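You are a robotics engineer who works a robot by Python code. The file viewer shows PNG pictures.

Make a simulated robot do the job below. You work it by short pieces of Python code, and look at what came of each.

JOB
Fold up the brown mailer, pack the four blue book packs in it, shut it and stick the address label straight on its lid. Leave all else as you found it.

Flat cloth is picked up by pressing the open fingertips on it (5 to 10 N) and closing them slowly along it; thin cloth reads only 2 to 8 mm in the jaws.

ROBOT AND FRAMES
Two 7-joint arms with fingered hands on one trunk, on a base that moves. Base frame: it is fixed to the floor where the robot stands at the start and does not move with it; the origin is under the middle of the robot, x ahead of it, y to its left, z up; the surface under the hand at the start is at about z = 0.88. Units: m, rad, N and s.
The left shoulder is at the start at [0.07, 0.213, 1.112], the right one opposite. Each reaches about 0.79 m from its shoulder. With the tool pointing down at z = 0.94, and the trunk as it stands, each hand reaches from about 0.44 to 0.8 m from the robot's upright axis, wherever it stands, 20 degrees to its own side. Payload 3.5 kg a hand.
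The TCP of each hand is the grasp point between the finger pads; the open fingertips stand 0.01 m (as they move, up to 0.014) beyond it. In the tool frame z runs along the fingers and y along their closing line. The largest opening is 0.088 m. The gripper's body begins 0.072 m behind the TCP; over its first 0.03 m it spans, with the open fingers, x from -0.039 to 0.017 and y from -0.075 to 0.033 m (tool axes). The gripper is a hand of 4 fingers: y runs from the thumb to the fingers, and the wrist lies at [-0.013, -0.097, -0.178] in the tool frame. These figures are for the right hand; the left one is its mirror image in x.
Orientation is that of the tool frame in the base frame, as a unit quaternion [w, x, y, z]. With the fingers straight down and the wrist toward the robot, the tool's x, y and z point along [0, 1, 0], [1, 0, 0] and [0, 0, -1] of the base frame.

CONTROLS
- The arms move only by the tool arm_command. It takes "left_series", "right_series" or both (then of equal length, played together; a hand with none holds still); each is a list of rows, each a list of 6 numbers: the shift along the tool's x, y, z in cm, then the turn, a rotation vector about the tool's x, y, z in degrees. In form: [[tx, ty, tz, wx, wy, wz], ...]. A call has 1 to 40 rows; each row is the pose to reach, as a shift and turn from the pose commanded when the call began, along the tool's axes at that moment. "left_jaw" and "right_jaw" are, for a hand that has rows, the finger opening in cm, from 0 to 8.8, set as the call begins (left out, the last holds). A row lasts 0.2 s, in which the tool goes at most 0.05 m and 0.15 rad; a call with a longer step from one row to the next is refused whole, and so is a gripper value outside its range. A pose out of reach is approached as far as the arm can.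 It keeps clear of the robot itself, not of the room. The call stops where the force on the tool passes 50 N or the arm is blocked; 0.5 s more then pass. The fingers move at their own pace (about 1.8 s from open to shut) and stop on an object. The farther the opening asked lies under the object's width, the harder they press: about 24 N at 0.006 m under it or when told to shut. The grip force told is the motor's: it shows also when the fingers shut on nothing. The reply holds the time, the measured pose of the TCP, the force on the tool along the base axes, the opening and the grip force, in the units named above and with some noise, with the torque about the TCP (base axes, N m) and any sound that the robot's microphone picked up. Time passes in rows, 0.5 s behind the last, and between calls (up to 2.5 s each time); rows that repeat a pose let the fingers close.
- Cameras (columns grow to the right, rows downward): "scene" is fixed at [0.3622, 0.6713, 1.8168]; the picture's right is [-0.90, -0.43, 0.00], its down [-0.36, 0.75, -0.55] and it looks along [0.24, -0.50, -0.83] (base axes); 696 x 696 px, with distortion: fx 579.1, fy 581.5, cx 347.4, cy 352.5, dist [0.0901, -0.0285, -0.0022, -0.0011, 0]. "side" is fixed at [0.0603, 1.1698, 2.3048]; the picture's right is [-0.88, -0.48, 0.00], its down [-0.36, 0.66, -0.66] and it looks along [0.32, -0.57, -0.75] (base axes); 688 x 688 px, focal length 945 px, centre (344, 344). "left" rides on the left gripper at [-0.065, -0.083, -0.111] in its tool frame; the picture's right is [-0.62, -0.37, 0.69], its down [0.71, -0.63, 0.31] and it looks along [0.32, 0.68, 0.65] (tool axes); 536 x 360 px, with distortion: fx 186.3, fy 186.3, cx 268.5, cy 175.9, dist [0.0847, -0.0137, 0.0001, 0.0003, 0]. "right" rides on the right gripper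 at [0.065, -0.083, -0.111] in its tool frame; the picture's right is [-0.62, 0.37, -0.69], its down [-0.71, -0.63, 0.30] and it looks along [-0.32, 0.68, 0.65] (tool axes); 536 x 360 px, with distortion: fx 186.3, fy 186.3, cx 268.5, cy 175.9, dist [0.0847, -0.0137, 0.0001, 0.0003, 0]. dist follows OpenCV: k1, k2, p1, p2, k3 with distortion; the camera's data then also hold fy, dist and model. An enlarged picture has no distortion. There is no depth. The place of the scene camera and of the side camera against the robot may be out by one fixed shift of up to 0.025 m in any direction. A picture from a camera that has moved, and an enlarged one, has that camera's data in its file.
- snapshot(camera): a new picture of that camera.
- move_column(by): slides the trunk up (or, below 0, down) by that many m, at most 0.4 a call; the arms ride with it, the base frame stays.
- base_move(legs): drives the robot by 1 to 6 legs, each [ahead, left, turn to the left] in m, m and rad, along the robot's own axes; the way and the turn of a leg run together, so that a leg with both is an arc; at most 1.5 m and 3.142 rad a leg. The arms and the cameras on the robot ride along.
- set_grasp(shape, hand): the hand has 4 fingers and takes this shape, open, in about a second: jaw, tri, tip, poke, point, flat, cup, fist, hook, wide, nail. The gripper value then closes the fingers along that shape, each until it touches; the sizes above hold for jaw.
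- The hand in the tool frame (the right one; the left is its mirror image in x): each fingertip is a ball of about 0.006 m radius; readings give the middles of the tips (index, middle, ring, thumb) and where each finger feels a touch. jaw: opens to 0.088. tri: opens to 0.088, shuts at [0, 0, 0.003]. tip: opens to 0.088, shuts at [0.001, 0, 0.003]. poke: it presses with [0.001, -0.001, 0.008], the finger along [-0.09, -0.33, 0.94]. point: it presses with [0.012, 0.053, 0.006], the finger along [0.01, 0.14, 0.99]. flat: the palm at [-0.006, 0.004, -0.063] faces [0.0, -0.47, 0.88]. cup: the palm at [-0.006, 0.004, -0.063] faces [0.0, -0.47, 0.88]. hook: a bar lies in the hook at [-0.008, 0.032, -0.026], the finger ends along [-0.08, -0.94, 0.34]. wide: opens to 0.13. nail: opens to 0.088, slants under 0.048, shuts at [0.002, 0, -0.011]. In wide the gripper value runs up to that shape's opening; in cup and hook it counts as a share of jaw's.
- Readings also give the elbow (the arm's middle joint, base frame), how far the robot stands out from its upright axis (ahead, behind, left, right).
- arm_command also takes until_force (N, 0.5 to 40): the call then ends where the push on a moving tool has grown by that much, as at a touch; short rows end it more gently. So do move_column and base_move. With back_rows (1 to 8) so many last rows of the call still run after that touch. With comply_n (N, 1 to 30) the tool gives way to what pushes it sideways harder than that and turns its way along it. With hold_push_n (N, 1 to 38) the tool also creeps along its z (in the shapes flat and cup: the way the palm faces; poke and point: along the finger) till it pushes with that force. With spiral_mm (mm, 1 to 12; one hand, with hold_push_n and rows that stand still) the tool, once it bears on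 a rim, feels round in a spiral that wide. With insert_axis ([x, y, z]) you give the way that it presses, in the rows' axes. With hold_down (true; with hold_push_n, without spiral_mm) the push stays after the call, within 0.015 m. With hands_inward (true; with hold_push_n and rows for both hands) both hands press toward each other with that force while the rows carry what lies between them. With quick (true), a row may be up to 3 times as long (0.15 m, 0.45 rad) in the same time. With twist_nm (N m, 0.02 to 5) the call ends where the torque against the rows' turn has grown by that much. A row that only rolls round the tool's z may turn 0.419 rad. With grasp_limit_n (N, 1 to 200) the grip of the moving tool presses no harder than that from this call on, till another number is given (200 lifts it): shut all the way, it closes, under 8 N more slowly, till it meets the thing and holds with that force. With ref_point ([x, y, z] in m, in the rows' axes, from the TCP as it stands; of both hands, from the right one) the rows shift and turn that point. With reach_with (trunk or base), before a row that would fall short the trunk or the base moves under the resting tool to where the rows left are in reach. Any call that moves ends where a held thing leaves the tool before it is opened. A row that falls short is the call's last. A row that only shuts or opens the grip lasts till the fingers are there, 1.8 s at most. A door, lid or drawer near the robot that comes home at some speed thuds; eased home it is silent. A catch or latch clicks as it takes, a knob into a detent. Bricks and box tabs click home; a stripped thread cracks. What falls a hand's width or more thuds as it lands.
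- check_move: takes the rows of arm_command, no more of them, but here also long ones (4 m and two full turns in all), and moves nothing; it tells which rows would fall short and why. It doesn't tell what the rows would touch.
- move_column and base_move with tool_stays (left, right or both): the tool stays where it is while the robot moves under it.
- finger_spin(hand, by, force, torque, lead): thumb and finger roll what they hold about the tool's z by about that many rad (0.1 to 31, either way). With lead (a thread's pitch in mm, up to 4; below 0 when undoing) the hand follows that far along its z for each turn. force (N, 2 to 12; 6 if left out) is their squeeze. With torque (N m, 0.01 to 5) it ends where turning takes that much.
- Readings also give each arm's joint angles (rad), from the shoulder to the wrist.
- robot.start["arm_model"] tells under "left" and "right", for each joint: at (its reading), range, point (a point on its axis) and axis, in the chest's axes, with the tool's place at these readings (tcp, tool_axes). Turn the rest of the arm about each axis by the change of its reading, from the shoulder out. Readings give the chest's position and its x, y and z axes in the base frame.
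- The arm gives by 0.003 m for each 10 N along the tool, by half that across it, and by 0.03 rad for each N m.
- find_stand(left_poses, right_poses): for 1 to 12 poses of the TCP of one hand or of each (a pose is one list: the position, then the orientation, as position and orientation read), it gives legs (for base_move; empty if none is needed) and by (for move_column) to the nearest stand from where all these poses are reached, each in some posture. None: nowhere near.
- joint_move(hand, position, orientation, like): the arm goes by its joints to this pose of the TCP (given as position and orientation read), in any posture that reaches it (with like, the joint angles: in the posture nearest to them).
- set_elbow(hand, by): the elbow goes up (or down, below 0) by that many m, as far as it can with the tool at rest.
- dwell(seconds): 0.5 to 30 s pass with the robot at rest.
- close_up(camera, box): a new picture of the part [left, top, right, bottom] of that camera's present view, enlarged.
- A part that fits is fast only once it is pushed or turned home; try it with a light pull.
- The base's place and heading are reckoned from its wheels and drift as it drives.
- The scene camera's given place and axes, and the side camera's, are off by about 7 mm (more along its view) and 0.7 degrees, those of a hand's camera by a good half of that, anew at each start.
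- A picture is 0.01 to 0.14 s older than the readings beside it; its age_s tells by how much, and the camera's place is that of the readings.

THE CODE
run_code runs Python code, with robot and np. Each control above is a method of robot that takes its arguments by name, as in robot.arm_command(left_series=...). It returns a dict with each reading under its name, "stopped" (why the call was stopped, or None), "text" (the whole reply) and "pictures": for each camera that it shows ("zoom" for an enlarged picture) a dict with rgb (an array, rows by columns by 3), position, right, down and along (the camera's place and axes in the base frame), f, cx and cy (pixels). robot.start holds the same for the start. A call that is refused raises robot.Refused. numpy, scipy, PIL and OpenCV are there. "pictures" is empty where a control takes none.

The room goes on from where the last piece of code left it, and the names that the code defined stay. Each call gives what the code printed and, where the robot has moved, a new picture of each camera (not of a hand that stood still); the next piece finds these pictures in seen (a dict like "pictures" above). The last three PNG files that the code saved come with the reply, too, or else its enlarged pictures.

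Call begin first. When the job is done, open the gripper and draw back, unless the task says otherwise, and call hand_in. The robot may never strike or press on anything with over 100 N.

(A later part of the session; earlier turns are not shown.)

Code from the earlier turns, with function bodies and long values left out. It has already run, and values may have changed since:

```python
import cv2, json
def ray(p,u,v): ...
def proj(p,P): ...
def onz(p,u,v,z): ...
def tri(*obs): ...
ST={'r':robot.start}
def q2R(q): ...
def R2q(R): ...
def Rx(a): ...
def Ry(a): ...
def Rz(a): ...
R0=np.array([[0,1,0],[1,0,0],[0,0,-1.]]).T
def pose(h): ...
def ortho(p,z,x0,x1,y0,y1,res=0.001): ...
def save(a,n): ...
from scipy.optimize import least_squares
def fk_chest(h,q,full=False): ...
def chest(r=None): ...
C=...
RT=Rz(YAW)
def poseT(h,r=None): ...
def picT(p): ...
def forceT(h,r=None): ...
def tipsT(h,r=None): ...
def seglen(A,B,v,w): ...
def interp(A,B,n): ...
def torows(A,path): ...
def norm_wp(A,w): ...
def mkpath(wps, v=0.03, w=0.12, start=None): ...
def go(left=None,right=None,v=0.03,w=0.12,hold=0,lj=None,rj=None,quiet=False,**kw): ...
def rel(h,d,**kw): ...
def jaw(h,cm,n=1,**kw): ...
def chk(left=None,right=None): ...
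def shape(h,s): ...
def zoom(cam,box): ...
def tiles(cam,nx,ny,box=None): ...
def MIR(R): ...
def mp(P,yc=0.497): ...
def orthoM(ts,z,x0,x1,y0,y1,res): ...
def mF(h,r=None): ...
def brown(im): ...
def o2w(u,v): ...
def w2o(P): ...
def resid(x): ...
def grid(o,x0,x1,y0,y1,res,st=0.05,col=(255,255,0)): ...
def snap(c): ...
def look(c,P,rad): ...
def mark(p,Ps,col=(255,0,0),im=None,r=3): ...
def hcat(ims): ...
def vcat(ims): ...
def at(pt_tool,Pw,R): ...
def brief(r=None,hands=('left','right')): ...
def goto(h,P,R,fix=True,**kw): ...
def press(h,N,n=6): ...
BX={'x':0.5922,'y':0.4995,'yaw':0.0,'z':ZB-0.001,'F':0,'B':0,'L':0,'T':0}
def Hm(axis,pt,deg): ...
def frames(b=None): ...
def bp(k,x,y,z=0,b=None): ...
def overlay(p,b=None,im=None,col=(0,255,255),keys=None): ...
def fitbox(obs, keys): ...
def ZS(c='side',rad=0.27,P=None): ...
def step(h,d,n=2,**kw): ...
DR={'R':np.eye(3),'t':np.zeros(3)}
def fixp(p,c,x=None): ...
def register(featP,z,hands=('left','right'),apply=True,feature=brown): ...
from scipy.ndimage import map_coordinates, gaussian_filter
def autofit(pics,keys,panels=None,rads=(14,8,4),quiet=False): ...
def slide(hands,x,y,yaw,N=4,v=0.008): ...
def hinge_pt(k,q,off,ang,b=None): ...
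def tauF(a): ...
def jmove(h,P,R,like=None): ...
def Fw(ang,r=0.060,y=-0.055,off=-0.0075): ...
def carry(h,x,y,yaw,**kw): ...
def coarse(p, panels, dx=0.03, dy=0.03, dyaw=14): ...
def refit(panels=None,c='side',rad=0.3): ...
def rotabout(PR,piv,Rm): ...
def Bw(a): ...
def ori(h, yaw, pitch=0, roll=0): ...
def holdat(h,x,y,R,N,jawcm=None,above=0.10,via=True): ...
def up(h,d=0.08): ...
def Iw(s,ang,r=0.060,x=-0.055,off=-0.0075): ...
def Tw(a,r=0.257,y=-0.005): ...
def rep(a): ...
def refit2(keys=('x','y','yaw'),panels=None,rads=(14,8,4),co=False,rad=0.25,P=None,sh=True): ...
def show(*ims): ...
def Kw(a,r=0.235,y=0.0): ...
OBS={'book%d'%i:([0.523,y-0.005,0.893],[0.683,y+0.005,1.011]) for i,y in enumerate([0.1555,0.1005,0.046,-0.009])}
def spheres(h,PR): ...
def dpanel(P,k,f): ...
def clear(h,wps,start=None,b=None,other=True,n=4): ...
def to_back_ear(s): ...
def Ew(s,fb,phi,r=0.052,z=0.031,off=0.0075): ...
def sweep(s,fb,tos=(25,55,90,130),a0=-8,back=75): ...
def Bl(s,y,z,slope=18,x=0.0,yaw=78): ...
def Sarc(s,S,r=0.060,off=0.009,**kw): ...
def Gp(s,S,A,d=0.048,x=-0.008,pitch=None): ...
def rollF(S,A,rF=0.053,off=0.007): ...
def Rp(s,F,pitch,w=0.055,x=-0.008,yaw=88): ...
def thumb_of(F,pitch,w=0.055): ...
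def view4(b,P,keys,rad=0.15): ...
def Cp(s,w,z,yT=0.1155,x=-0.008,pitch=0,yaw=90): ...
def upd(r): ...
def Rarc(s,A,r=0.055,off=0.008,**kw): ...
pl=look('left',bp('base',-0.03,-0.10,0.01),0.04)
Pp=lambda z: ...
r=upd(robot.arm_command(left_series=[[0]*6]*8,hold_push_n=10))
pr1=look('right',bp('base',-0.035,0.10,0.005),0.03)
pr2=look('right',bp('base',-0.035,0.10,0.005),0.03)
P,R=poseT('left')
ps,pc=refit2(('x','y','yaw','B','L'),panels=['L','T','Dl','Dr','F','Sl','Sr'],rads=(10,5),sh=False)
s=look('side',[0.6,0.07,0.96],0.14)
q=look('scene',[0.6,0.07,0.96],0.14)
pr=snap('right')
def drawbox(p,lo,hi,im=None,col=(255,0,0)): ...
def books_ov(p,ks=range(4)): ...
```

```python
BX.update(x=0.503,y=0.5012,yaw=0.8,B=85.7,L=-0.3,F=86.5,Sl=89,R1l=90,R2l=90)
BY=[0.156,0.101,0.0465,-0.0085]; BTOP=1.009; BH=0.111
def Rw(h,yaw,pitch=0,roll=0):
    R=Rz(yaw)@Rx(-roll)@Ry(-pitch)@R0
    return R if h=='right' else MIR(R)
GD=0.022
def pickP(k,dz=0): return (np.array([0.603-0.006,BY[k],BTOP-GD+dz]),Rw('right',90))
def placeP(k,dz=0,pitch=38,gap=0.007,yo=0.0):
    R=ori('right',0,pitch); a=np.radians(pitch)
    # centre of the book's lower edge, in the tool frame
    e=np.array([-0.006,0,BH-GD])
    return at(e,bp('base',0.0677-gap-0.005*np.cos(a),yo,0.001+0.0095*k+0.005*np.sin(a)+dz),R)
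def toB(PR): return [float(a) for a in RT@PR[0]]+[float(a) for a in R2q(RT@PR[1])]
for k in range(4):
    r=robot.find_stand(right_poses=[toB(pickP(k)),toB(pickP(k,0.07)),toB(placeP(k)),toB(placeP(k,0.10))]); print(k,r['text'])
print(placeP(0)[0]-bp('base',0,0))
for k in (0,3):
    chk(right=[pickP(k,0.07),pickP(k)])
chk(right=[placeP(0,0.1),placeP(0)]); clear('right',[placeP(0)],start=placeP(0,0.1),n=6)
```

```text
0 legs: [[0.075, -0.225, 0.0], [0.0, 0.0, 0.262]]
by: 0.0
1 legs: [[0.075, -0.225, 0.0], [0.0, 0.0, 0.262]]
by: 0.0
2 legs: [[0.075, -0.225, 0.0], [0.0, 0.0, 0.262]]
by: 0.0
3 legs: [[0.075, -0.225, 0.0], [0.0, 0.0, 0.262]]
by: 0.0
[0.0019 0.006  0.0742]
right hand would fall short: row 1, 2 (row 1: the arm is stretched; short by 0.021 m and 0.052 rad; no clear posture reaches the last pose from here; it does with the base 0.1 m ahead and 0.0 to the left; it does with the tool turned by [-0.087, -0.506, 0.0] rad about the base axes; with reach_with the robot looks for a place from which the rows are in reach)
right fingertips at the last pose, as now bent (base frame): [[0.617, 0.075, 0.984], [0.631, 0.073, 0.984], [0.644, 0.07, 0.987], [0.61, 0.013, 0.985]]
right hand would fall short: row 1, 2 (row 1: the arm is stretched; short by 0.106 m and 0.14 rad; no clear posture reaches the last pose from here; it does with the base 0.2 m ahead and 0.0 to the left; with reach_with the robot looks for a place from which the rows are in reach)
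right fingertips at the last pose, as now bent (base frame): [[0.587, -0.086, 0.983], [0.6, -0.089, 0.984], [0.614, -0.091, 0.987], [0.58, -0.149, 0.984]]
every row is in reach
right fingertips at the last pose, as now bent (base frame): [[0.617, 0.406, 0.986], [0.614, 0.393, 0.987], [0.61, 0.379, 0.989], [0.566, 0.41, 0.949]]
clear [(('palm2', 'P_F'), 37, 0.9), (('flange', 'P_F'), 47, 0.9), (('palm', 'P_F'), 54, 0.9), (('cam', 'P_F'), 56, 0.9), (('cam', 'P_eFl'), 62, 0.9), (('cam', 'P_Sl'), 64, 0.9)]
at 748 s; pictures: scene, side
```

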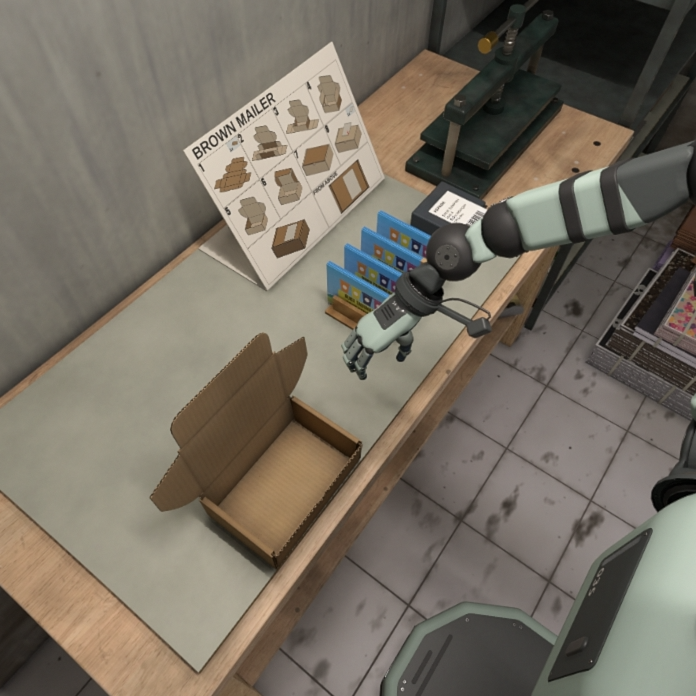

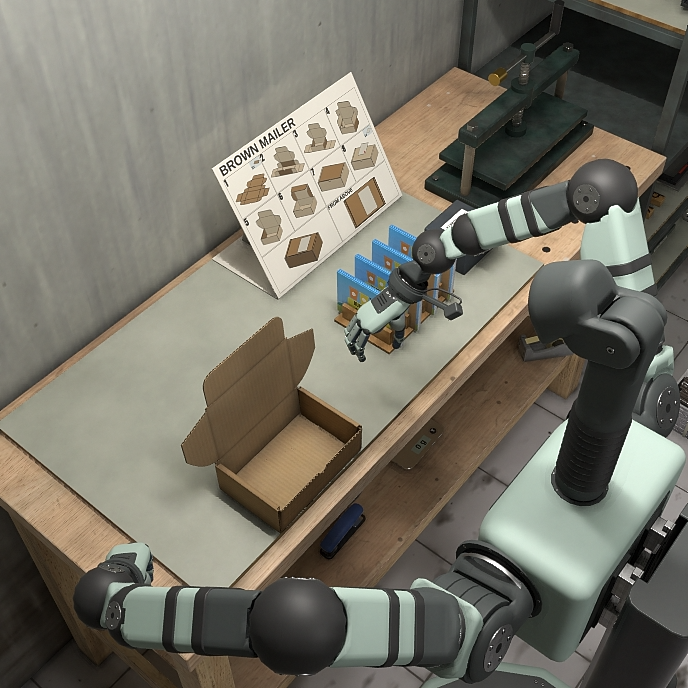

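```python
go(left=[(np.array([0.37,0.93,1.12]),ori('left',30,0))],quiet=True)
r=upd(robot.base_move(legs=[[0.055,-0.20,0.0]])); brief(r); print(r['robot x, y, heading'], RT.T@np.array([*r['robot x, y, heading'][:2],0]))
for k in (0,3):
    chk(right=[pickP(k,0.07),pickP(k)])
r=chk(right=[placeP(0,0.1),placeP(0)])
```

```text
L [0.4235 0.7336 1.12  ] z [-0. -0. -1.] y [ 0.88 -0.48 -0.  ] F [-0.3 -0.2  0.8] w 0.0234 0.0 jaw q [ 2.97  0.53 -0.77  1.89 -0.48 -0.58 -1.11] 
R [0.5043 0.1368 1.101 ] z [-0.  0. -1.] y [ 0.48  0.88 -0.  ] F [-1.5 -0.2  0.4] w 0.0503 0.1 jaw q [ 2.65  0.35  0.06  1.95 -0.29 -0.43 -1.06] 
[0.0713, 0.2841, -0.171] [0.0183 0.2923 0.    ]
every row is in reach
right fingertips at the last pose, as now bent (base frame): [[0.617, 0.077, 0.983], [0.631, 0.074, 0.984], [0.645, 0.071, 0.987], [0.61, 0.014, 0.985]]
every row is in reach
right fingertips at the last pose, as now bent (base frame): [[0.587, -0.085, 0.983], [0.601, -0.088, 0.984], [0.615, -0.09, 0.987], [0.58, -0.148, 0.985]]
right hand would fall short: row 1, 2 (row 1: the arm would meet the robot's body; short by 0.07 m and 0.227 rad; another posture of the arm reaches the last pose; with reach_with the robot looks for a place from which the rows are in reach)
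right fingertips at the last pose, as now bent (base frame): [[0.617, 0.408, 0.984], [0.614, 0.394, 0.985], [0.61, 0.381, 0.987], [0.566, 0.411, 0.947]]
at 752 s; pictures: scene, right, left, side
```

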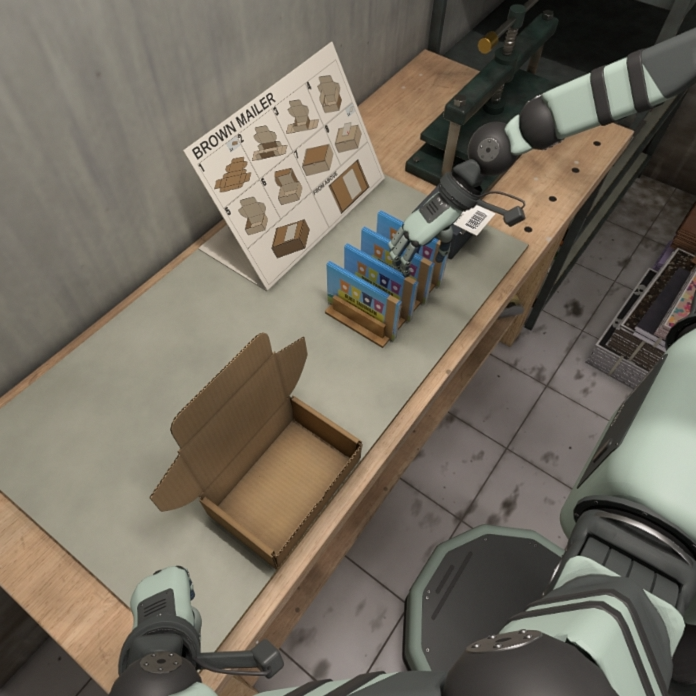

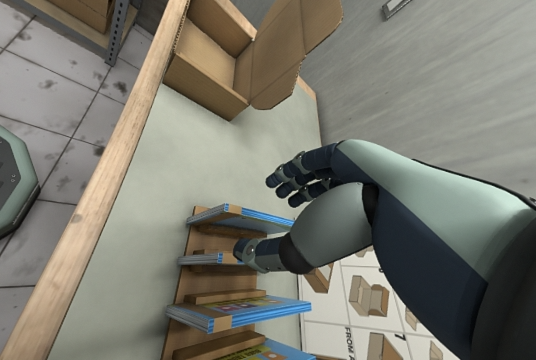

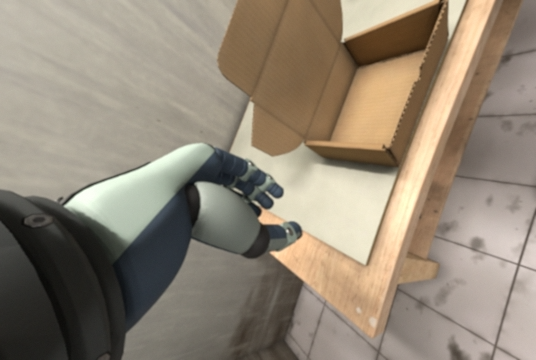

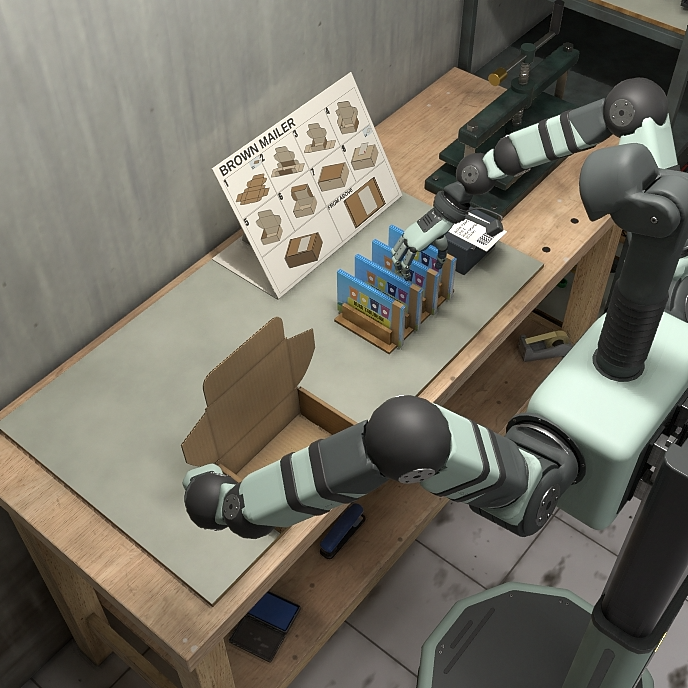

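```python
print(DR)
for k in range(4): OBS['book%d'%k]=([0.523,BY[k]-0.005,0.898],[0.683,BY[k]+0.005,BTOP])
r=go(right=[pickP(0,0.09)],rj=2.8,quiet=True)
r=goto('right',*pickP(0,0.045))
pr=snap('right'); q=look('scene',[0.6,0.13,0.99],0.10); s=look('side',[0.6,0.13,0.99],0.10)
T=tipsT('right'); print(T)
show(cv2.resize(books_ov(pr),None,fx=1.9,fy=1.9),mark(q,T) if False else books_ov(q))
```

```text
{'R': array([[ 1.    ,  0.0017,  0.    ],
       [-0.0017,  1.    ,  0.    ],
       [ 0.    ,  0.    ,  1.    ]]), 't': array([-0.0004,  0.0006,  0.    ])}
R [0.5948 0.1564 1.0322] z [ 0.01  0.   -1.  ] y [0. 1. 0.] F [ 0.9  0.2 -0.1] w 0.0294 0.0 jaw q [ 2.08  0.29  0.22  1.2  -0.51 -0.89 -1.29] 
[[0.5895 0.1761 1.0297]
 [0.6035 0.1758 1.0293]
 [0.618  0.1771 1.0326]
 [0.5951 0.1359 1.0299]]
at 755 s; pictures: scene, right, side, v051.png
```

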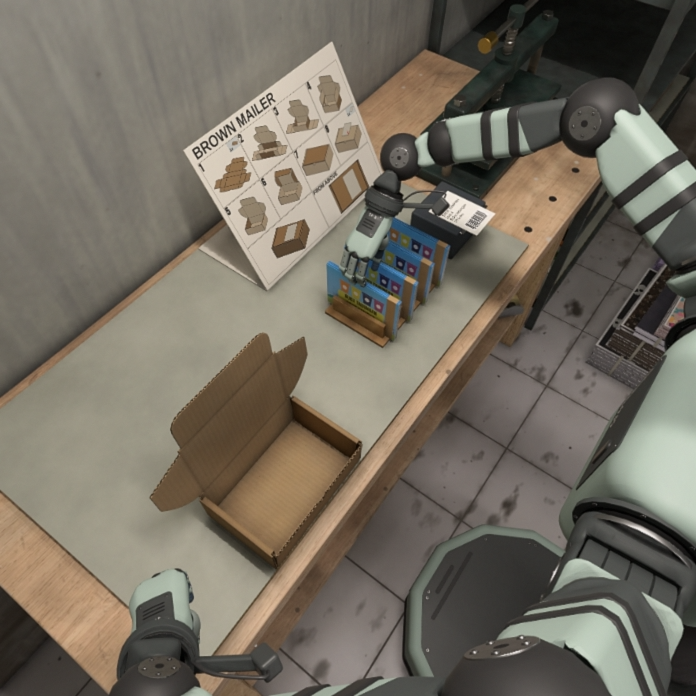

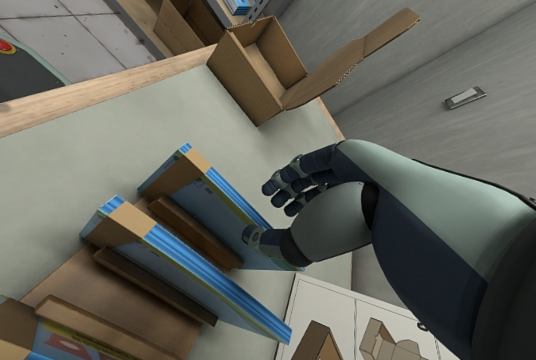

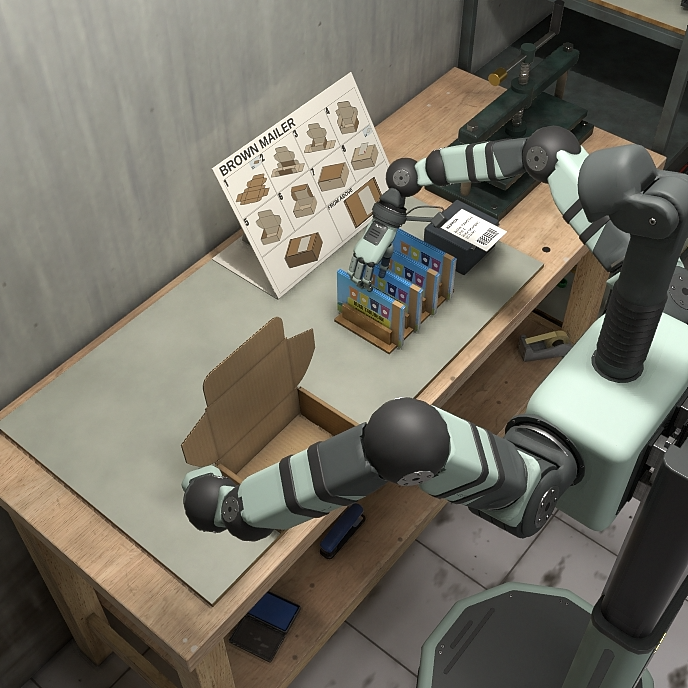

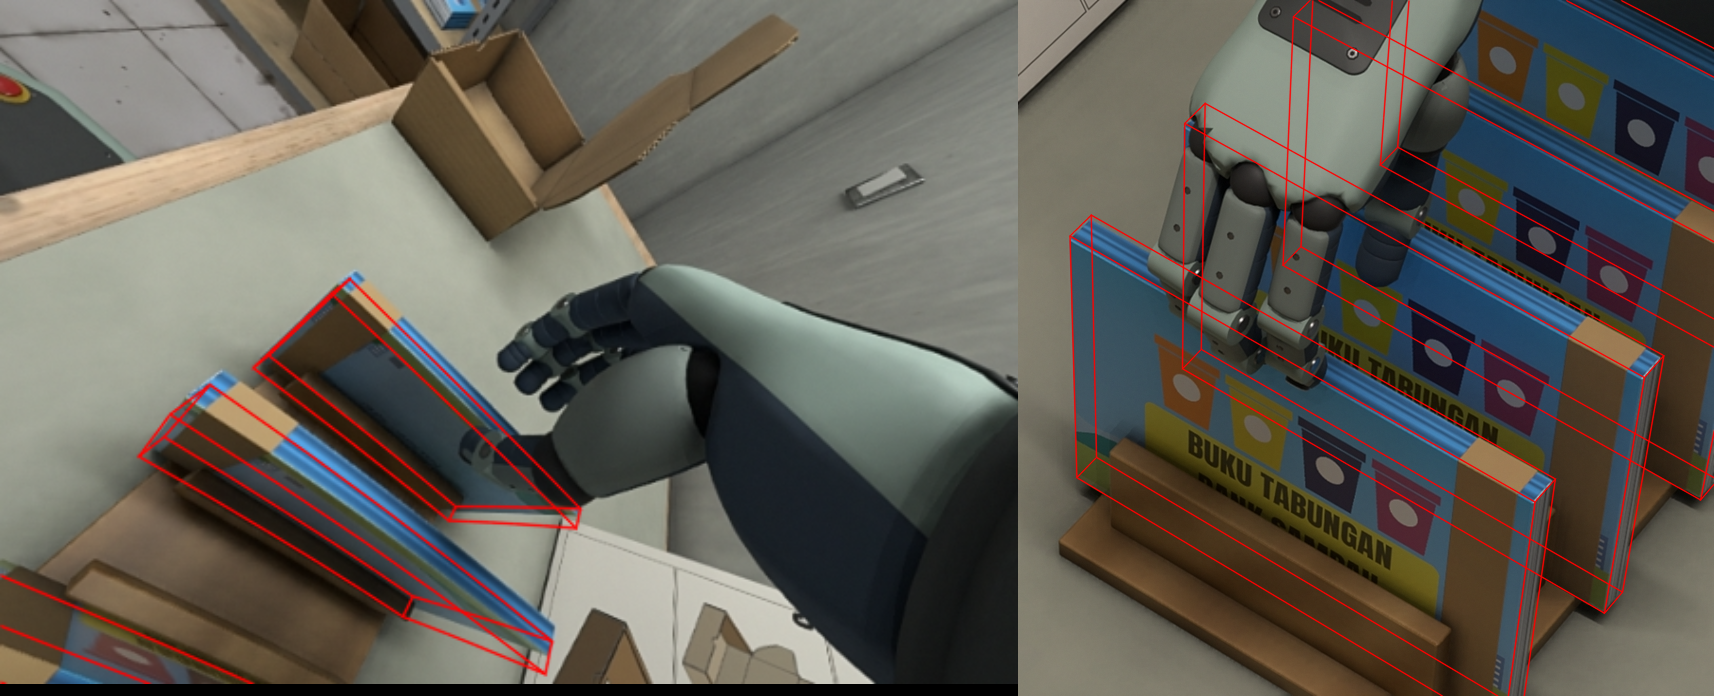

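```python
def balls(p,T,r=0.006,im=None,col=(255,255,0)):
    im=np.ascontiguousarray(p['rgb']).copy() if im is None else im
    for t in T:
        uv=proj(p,t)[0]; rad=r*p['f']/((t-p['position'])@p['along'])
        cv2.circle(im,(int(uv[0]*8),int(uv[1]*8)),int(rad*8),col,1,cv2.LINE_AA,3)
    return im
q=look('scene',T.mean(0),0.04); s=look('side',T.mean(0),0.04)
a=look('right',[0.53,0.13,1.005],0.045); b_=look('right',[0.68,0.12,1.0],0.05)
show(balls(q,T),balls(s,T),vcat([books_ov(a,(0,1)),books_ov(b_,(0,1))]))
```

```text
at 755 s; pictures: v052.png
```

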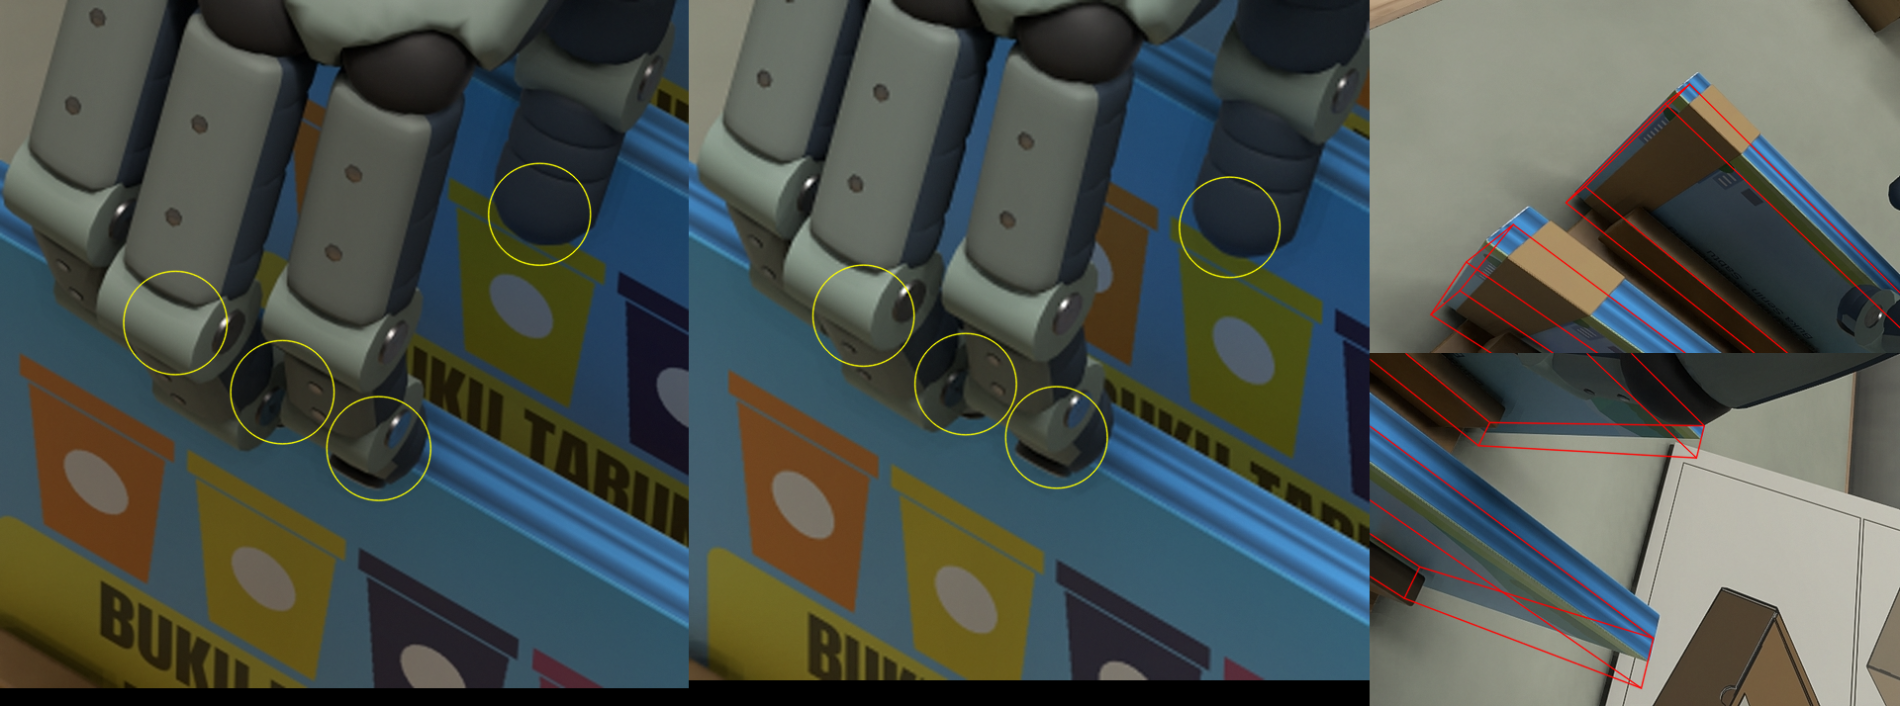

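```python
DY=0.004
P,R=pickP(0); P=P+[0,DY,0]
r=go(right=[(P+[0,0,0.04],R)],quiet=True)
r=go(right=[(P,R)],v=0.008,until_force=3,hold=2)
r=jaw('right',0,n=2,grasp_limit_n=5)
r=jaw('right',0,n=3)
print(tipsT('right'))
```

```text
R [0.5967 0.1588 0.9867] z [ 0.  0. -1.] y [0. 1. 0.] Fm [0.3 0.1 0.4] w 0.0294 0.1 jaw q [ 1.96  0.27  0.22  1.15 -0.52 -0.84 -1.32] 
R [0.597  0.1607 0.9879] z [ 0.  0. -1.] y [0. 1. 0.] Fm [-0.2  0.5  0.3] w 0.0028 5.1 jaw q [ 1.96  0.27  0.22  1.15 -0.52 -0.84 -1.32] {'touch': [[0.0044, 0.0022, 0.0039], [-0.0091, 0.0019, 0.0036], [-0.0232, 0.0013, 0.0014], [0.0004, -0.0082, 0.0021]]}
R [0.5969 0.1607 0.9879] z [ 0.  0. -1.] y [0. 1. 0.] Fm [0.  2.3 0.7] w 0.0028 4.9 jaw q [ 1.96  0.27  0.22  1.15 -0.52 -0.84 -1.32] {'touch': [[0.0047, 0.0025, 0.0039], [-0.0088, 0.0025, 0.0039], [-0.023, 0.0014, 0.0008], [-0.0005, -0.0082, 0.0017]]}
[[0.5923 0.1664 0.9839]
 [0.6066 0.1668 0.9842]
 [0.6207 0.1678 0.988 ]
 [0.5968 0.1485 0.9859]]
at 761 s; pictures: scene, right, side
```

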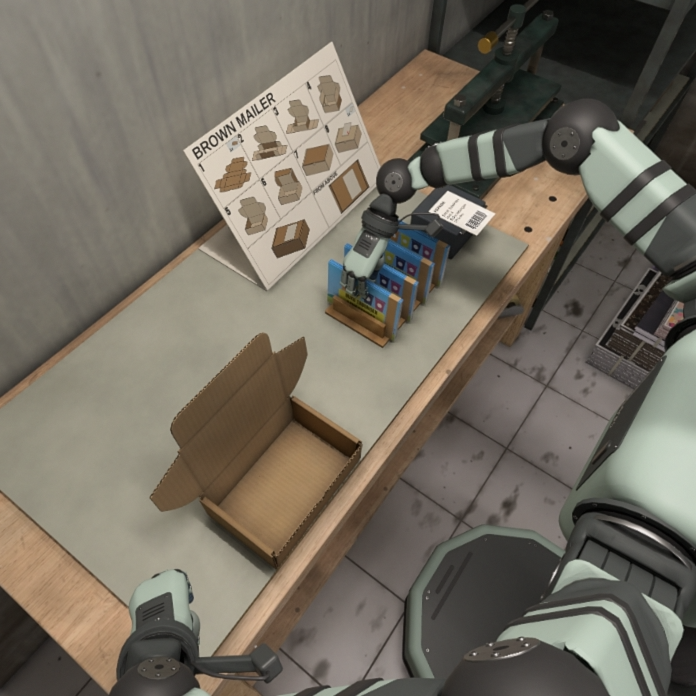

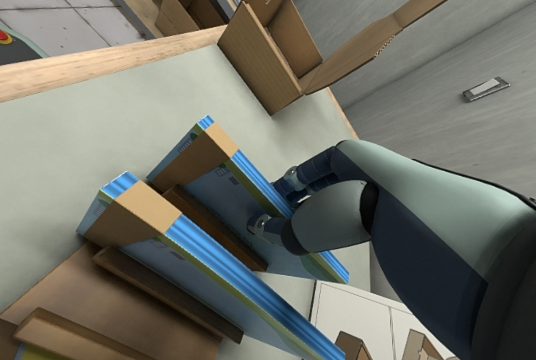

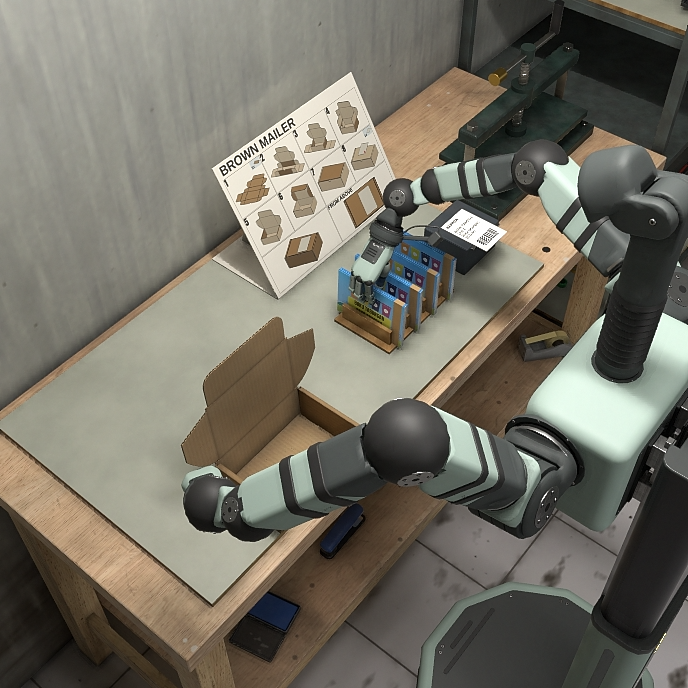

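```python
P,R=poseT('right')
r=go(right=[(P+[0,0.002,0],R)],hold=2)
r=jaw('right',0,n=3,grasp_limit_n=20)
P,R=poseT('right')
r=go(right=[(P+[0,0,0.012],R)],v=0.004,hold=2,until_force=5)
if not r['stopped']:
    r=go(right=[(P+[0,0,0.06],R)],v=0.008,hold=3)
pr=snap('right'); q=look('scene',[0.6,0.15,0.99],0.14); s=look('side',[0.6,0.15,0.99],0.14)
show(q['rgb'],s['rgb'])
```

```text
R [0.598  0.1619 0.9867] z [ 0.  0. -1.] y [0. 1. 0.] Fm [0.1 0.2 1.1] w 0.0028 5.1 jaw q [ 1.96  0.26  0.22  1.15 -0.52 -0.84 -1.32] {'touch': [[0.0046, 0.0019, 0.0037], [-0.0089, 0.0022, 0.0041], [-0.0231, 0.0008, 0.0013], [0.0, -0.0079, 0.0022]]}
R [0.5972 0.1626 0.9869] z [ 0.  0. -1.] y [0. 1. 0.] Fm [0.2 0.  1.2] w 0.001 20.0 jaw q [ 1.96  0.26  0.22  1.15 -0.52 -0.84 -1.32] {'touch': [[0.005, 0.0022, 0.0036], [-0.0088, 0.0029, 0.004], [-0.0231, 0.0025, 0.0005], [0.0009, -0.0077, 0.0021]]}
R [0.5965 0.1617 0.9993] z [ 0.  0. -1.] y [0. 1. 0.] Fm [-0.1  0.6 -1.5] w 0.0009 19.9 jaw q [ 2.    0.27  0.22  1.17 -0.52 -0.85 -1.31] {'touch': [[0.0069, 0.0023, 0.0043], [-0.0088, 0.0019, 0.0037], [-0.0234, 0.0018, -0.0001], [0.0005, -0.0077, 0.0017]]}
R [0.5988 0.1626 1.0462] z [-0.  0. -1.] y [0. 1. 0.] Fm [-0.   0.  -0.6] w 0.001 19.4 jaw q [ 2.09  0.28  0.24  1.18 -0.51 -0.92 -1.25] {'touch': [[0.0059, 0.0031, 0.0037], [-0.0077, 0.0014, 0.0029], [-0.0213, -0.0007, 0.0], [0.0014, -0.0082, 0.0026]]}
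at 766 s; pictures: scene, right, side, v053.png
```

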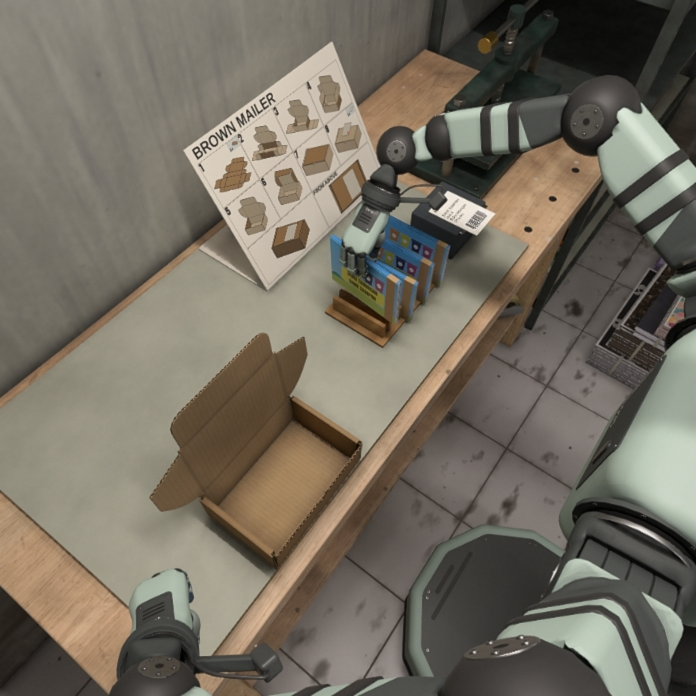

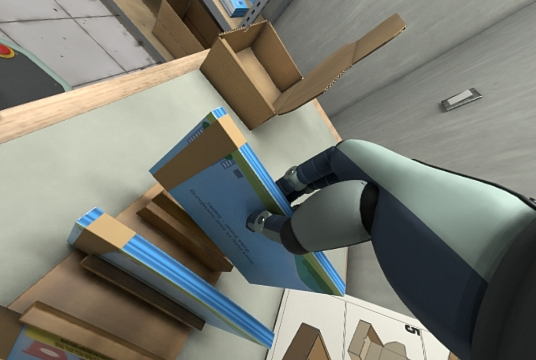

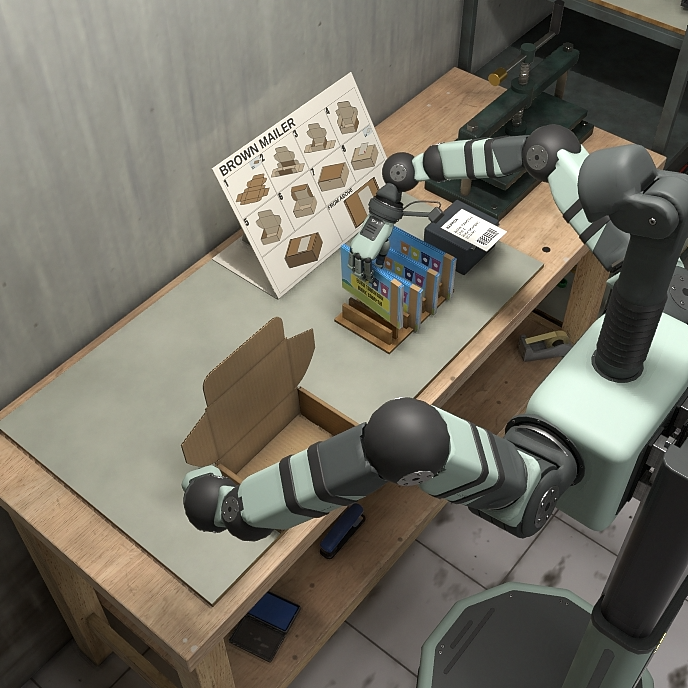

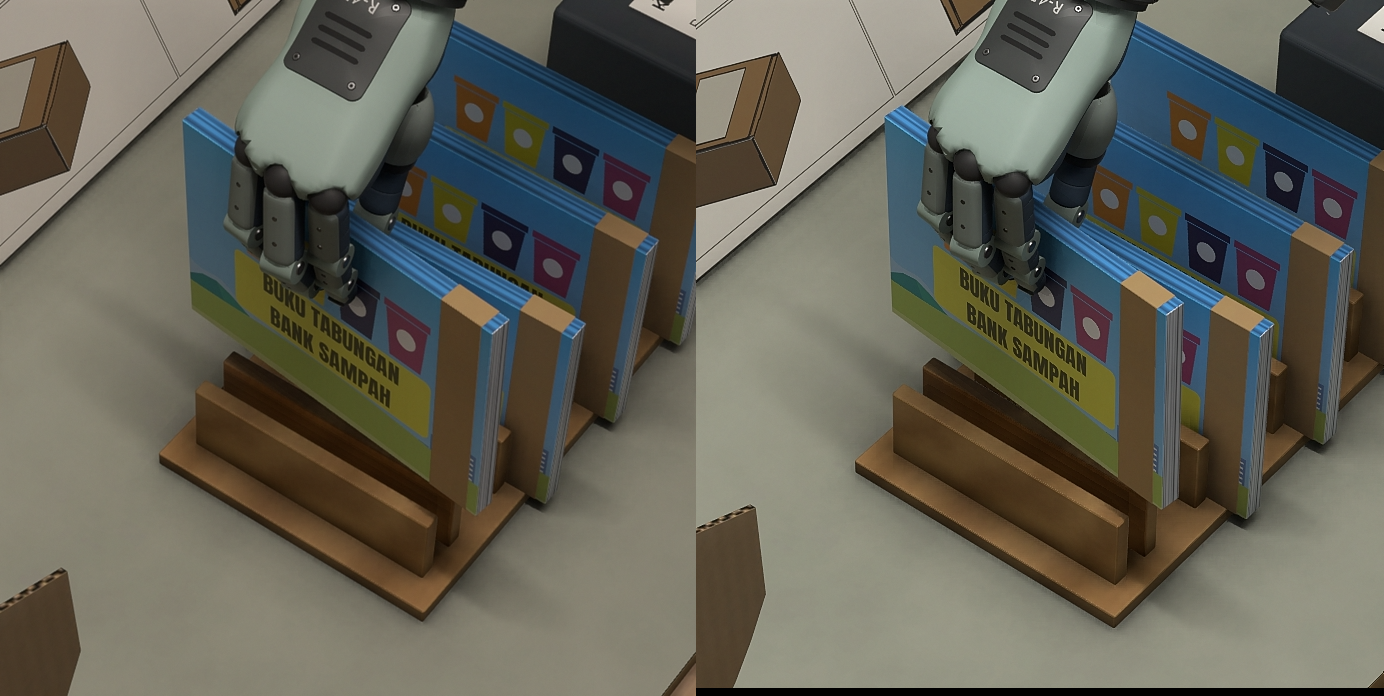

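```python
def drive(x,y,hd=-0.1833,**kw):
    X,Y,H=ST['r']['robot x, y, heading']; t=(RT@np.array([x,y,0.]))[:2]-np.array([X,Y])
    leg=[float(np.cos(H)*t[0]+np.sin(H)*t[1]),float(-np.sin(H)*t[0]+np.cos(H)*t[1]),0.0]
    r=upd(robot.base_move(legs=[leg],**kw)); print('base',(RT.T@np.array([*r['robot x, y, heading'][:2],0])).round(4),r['robot x, y, heading'][2],r['stopped']); return r
r=go(right=[(np.array([0.59,0.20,1.08]),Rw('right',90)),(np.array([0.50,0.26,1.11]),Rw('right',50)),(np.array([0.49,0.26,1.11]),Rw('right',5))],v=0.025,w=0.1)
drive(-0.07,0.53)
brief()
HB={'t':np.array([-0.006,-0.002,BH/2-GD]),'r':np.array([0,0,8.0])}
def hbR(HB): return Rz(HB['r'][2])@Ry(HB['r'][1])@Rx(HB['r'][0])
BC=np.array([[x,y,z] for x in (-0.08,0.08) for y in (-0.0052,0.0052) for z in (-BH/2,BH/2)])
def drawC(p,C,im=None,col=(255,0,0)):
    im=np.ascontiguousarray(p['rgb']).copy() if im is None else im
    for i in range(8):
        for j in range(i):
            if bin(i^j).count('1')==1:
                Q=np.linspace(C[i],C[j],6); uv=proj(p,Q)
                if ((Q-p['position'])@p['along']).min()<0.02 or abs(uv).max()>4000: continue
                for k in range(5): cv2.line(im,tuple(int(round(a*8)) for a in uv[k]),tuple(int(round(a*8)) for a in uv[k+1]),col,1,cv2.LINE_AA,3)
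    return im
def heldC(PR=None,HB_=None):
    P,R=PR or poseT('right'); H=HB_ or HB; return (BC@hbR(H).T+H['t'])@R.T+P
C=heldC(); pr=look('right',C.mean(0),0.09); q=look('scene',C.mean(0),0.11); pl=look('left',C.mean(0),0.11); s=look('side',C.mean(0),0.11)
show(vcat([drawC(pr,C),drawC(pl,C)]),drawC(q,C),drawC(s,C))
r=chk(right=[placeP(0,0.1),placeP(0)])
```

```text
R [0.4883 0.2604 1.1103] z [-0. -0. -1.] y [ 1.    0.09 -0.  ] F [-0.7 -0.  -0.4] w 0.0 20.0 jaw q [ 2.78 -0.13  0.56  2.1   0.36 -0.05  0.32] {'touch': [[0.0051, 0.0029, 0.0038], [-0.0109, 0.0012, 0.0033], [-0.0227, 0.0001, 0.001], [-0.0004, -0.0068, 0.0026]]}
base [-0.0662  0.5282  0.    ] -0.168 None
L [0.337  0.9718 1.1196] z [-0.   -0.01 -1.  ] y [ 0.88 -0.48 -0.  ] Fm [ 0.2 -0.1 -0.1] w 0.0234 0.0 jaw q [ 2.97  0.53 -0.77  1.89 -0.48 -0.58 -1.11] {'touch': [None, [0.0058, 0.0152, 0.0103], None, None]}
R [0.4016 0.495  1.1111] z [ 0.   -0.01 -1.  ] y [1.   0.09 0.  ] Fm [-0.   0.  -0.6] w 0.0 20.0 jaw q [ 2.78 -0.13  0.56  2.1   0.36 -0.05  0.32] {'touch': [[0.0057, 0.0015, 0.0042], [-0.0105, 0.0015, 0.0024], [-0.0236, -0.0005, 0.0012], [-0.0001, -0.0085, 0.0029]]}
Traceback (most recent call last):
  File "code116", line 22, in <module>
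    C=heldC(); pr=look('right',C.mean(0),0.09); q=look('scene',C.mean(0),0.11); pl=look('left',C.mean(0),0.11); s=look('side',C.mean(0),0.11)
                                                                                   ~~~~^^^^^^^^^^^^^^^^^^^^^^^
  File "code18", line 8, in look
    return fixp(picT(zoom(c,b)),c)
                     ~~~~^^^^^
  File "code11", line 3, in zoom
    return robot.close_up(camera=cam,box=[float(b) for b in box])['pictures']['zoom']
           ~~~~~~~~~~~~~~^^^^^^^^^^^^^^^^^^^^^^^^^^^^^^^^^^^^^^^^
Refused: -96.84281633638795 is not a number from 0 to 360
at 772 s; pictures: scene, right, left, side, 1040_zoom.png, 1042_zoom.png
```

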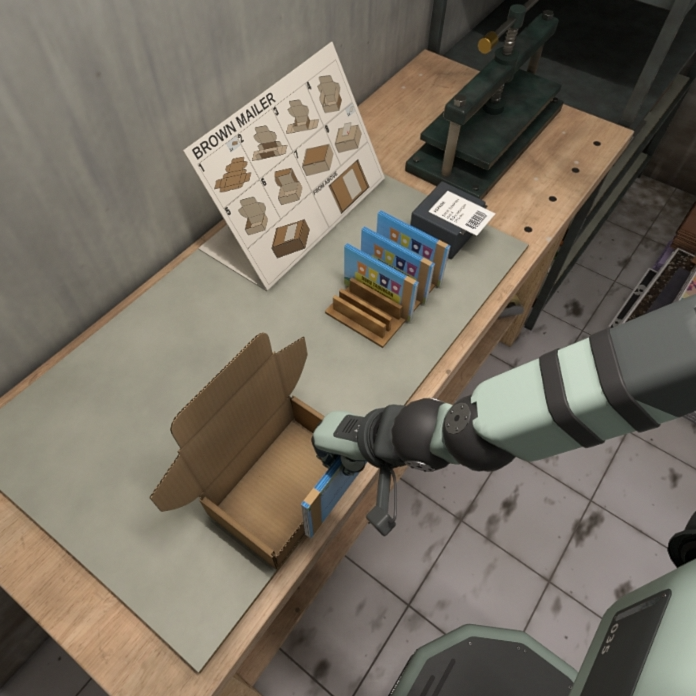

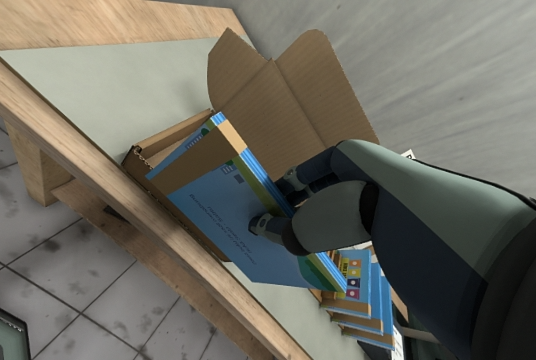

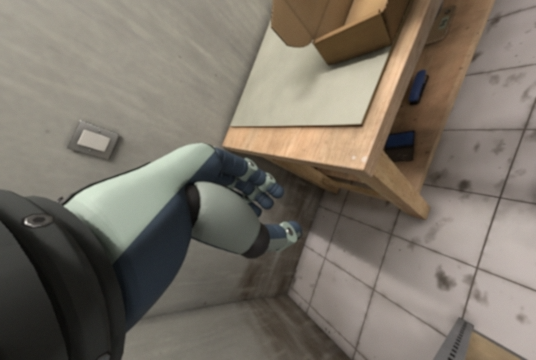

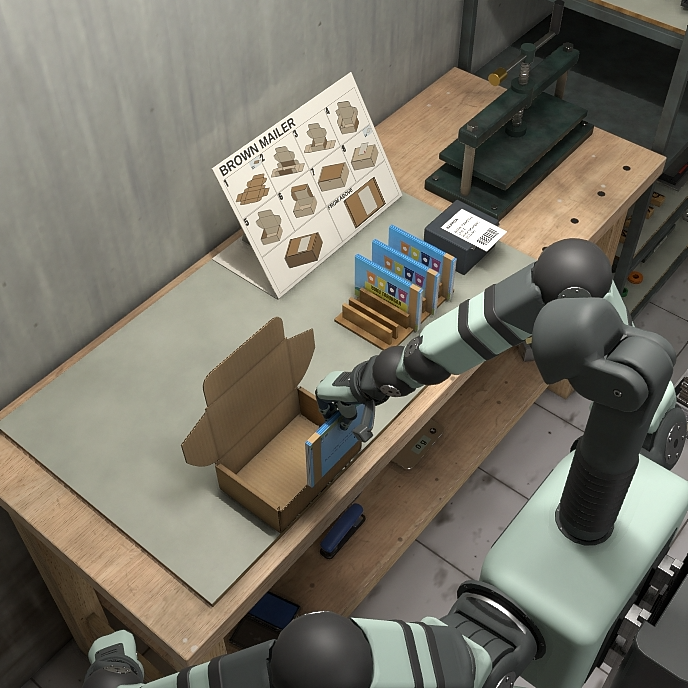

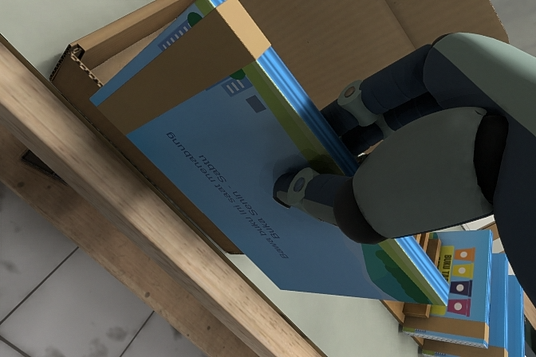

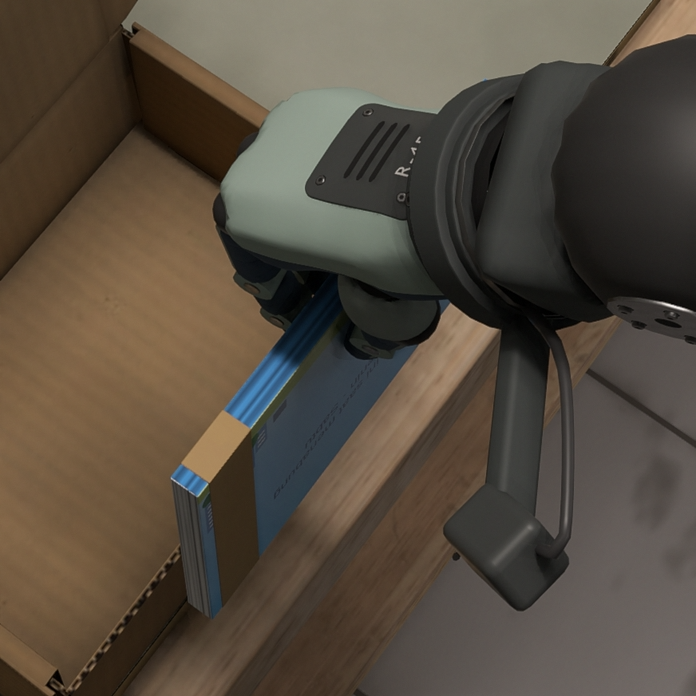

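```python
def blue(rgb):
    a=rgb.astype(np.float32)+2; return np.clip(((a[...,2]-a[...,0])/a.sum(2)-0.02)/0.10,0,1)
EDG=[(i,j) for i in range(8) for j in range(i) if bin(i^j).count('1')==1]
def fitbook(pics,getC,x0,scale,rads=(14,7,4),prior=None):
    x=np.array(x0,float); Bs=[gaussian_filter(blue(p['rgb']),0.7) for p in pics]; tt=np.linspace(0.04,0.96,24)
    for rad in rads:
        C=getC(x); M=[]; cen=C.mean(0)
        for p,Bi in zip(pics,Bs):
            I=[]
            for i,j in EDG:
                vis=[]
                for bit in (1,2,4):
                    if bit==i^j: continue
                    nrm=C[i]-C[i^bit]; vis.append(nrm@(p['position']-C[i])>0)
                if vis[0]!=vis[1]: I+=[(i,j,t) for t in tt[::(1 if np.linalg.norm(C[i]-C[j])>0.03 else 8)]]
            I=np.array(I); ii,jj,t=I[:,0].astype(int),I[:,1].astype(int),I[:,2:]
            Pw=C[ii]*(1-t)+C[jj]*t; uv=proj(p,Pw); tv=proj(p,Pw+(C[jj]-C[ii])*0.01)-uv; tv/=np.linalg.norm(tv,axis=1,keepdims=True); nv=np.c_[-tv[:,1],tv[:,0]]
            nv*=np.sign(((uv-proj(p,cen)[0])*nv).sum(1))[:,None]
            s=np.arange(-rad-2,rad+2.01,0.5); X=uv[:,None]+nv[:,None]*s[None,:,None]
            V=map_coordinates(Bi,[X[...,1],X[...,0]],order=1,cval=np.nan); G=V[:,:-6]-V[:,6:]; ok=~np.isnan(G).any(1); G=np.nan_to_num(G)
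            k=G.argmax(1); ok&=(G.max(1)>0.45)&(np.nan_to_num(V[:,-3:],nan=1).mean(1)<0.25)
            M.append((p,ok,ii,jj,t,uv+nv*s[3:-3][k][:,None],nv,np.linalg.norm(Pw-p['position'],axis=1)/p['f']*1000))
        def f(x_):
            C=getC(x_); return np.concatenate([(((proj(p,C[ii]*(1-t)+C[jj]*t)-tg)*nv).sum(1)*sc)[ok] for p,ok,ii,jj,t,tg,nv,sc in M]+[(x_-np.array(x0))/np.array(scale)*0.1])
        s_=least_squares(f,x,x_scale=scale,loss='cauchy',f_scale=max(0.6,rad/6)); x=s_.x
    print('fit',x.round(4),'n',[int(m[1].sum()) for m in M],'mad',np.median(abs(s_.fun)).round(2)); return x
def fitheld(ext=False,sh=True):
    C=heldC(); pr=snap('right'); pics=[pr]
    q=look('scene',C.mean(0),0.12); s=look('side',C.mean(0),0.12)
    if ext: pics+=[q,s]
    x=fitbook(pics,lambda x:heldC(HB_={'t':x[:3],'r':x[3:]}),np.r_[HB['t'],HB['r']],[.001]*3+[1]*3)
    HB.update(t=x[:3],r=x[3:]); C=heldC()
    if sh: show(cv2.resize(drawC(pr,C),None,fx=1.5,fy=1.5),drawC(q,C),drawC(s,C))
    return pr,q,s
V=fitheld()
```

```text
fit [-0.0057 -0.0042  0.0338  0.705   1.8265  4.0008] n [82] mad 0.08
at 772 s; pictures: v054.png
```

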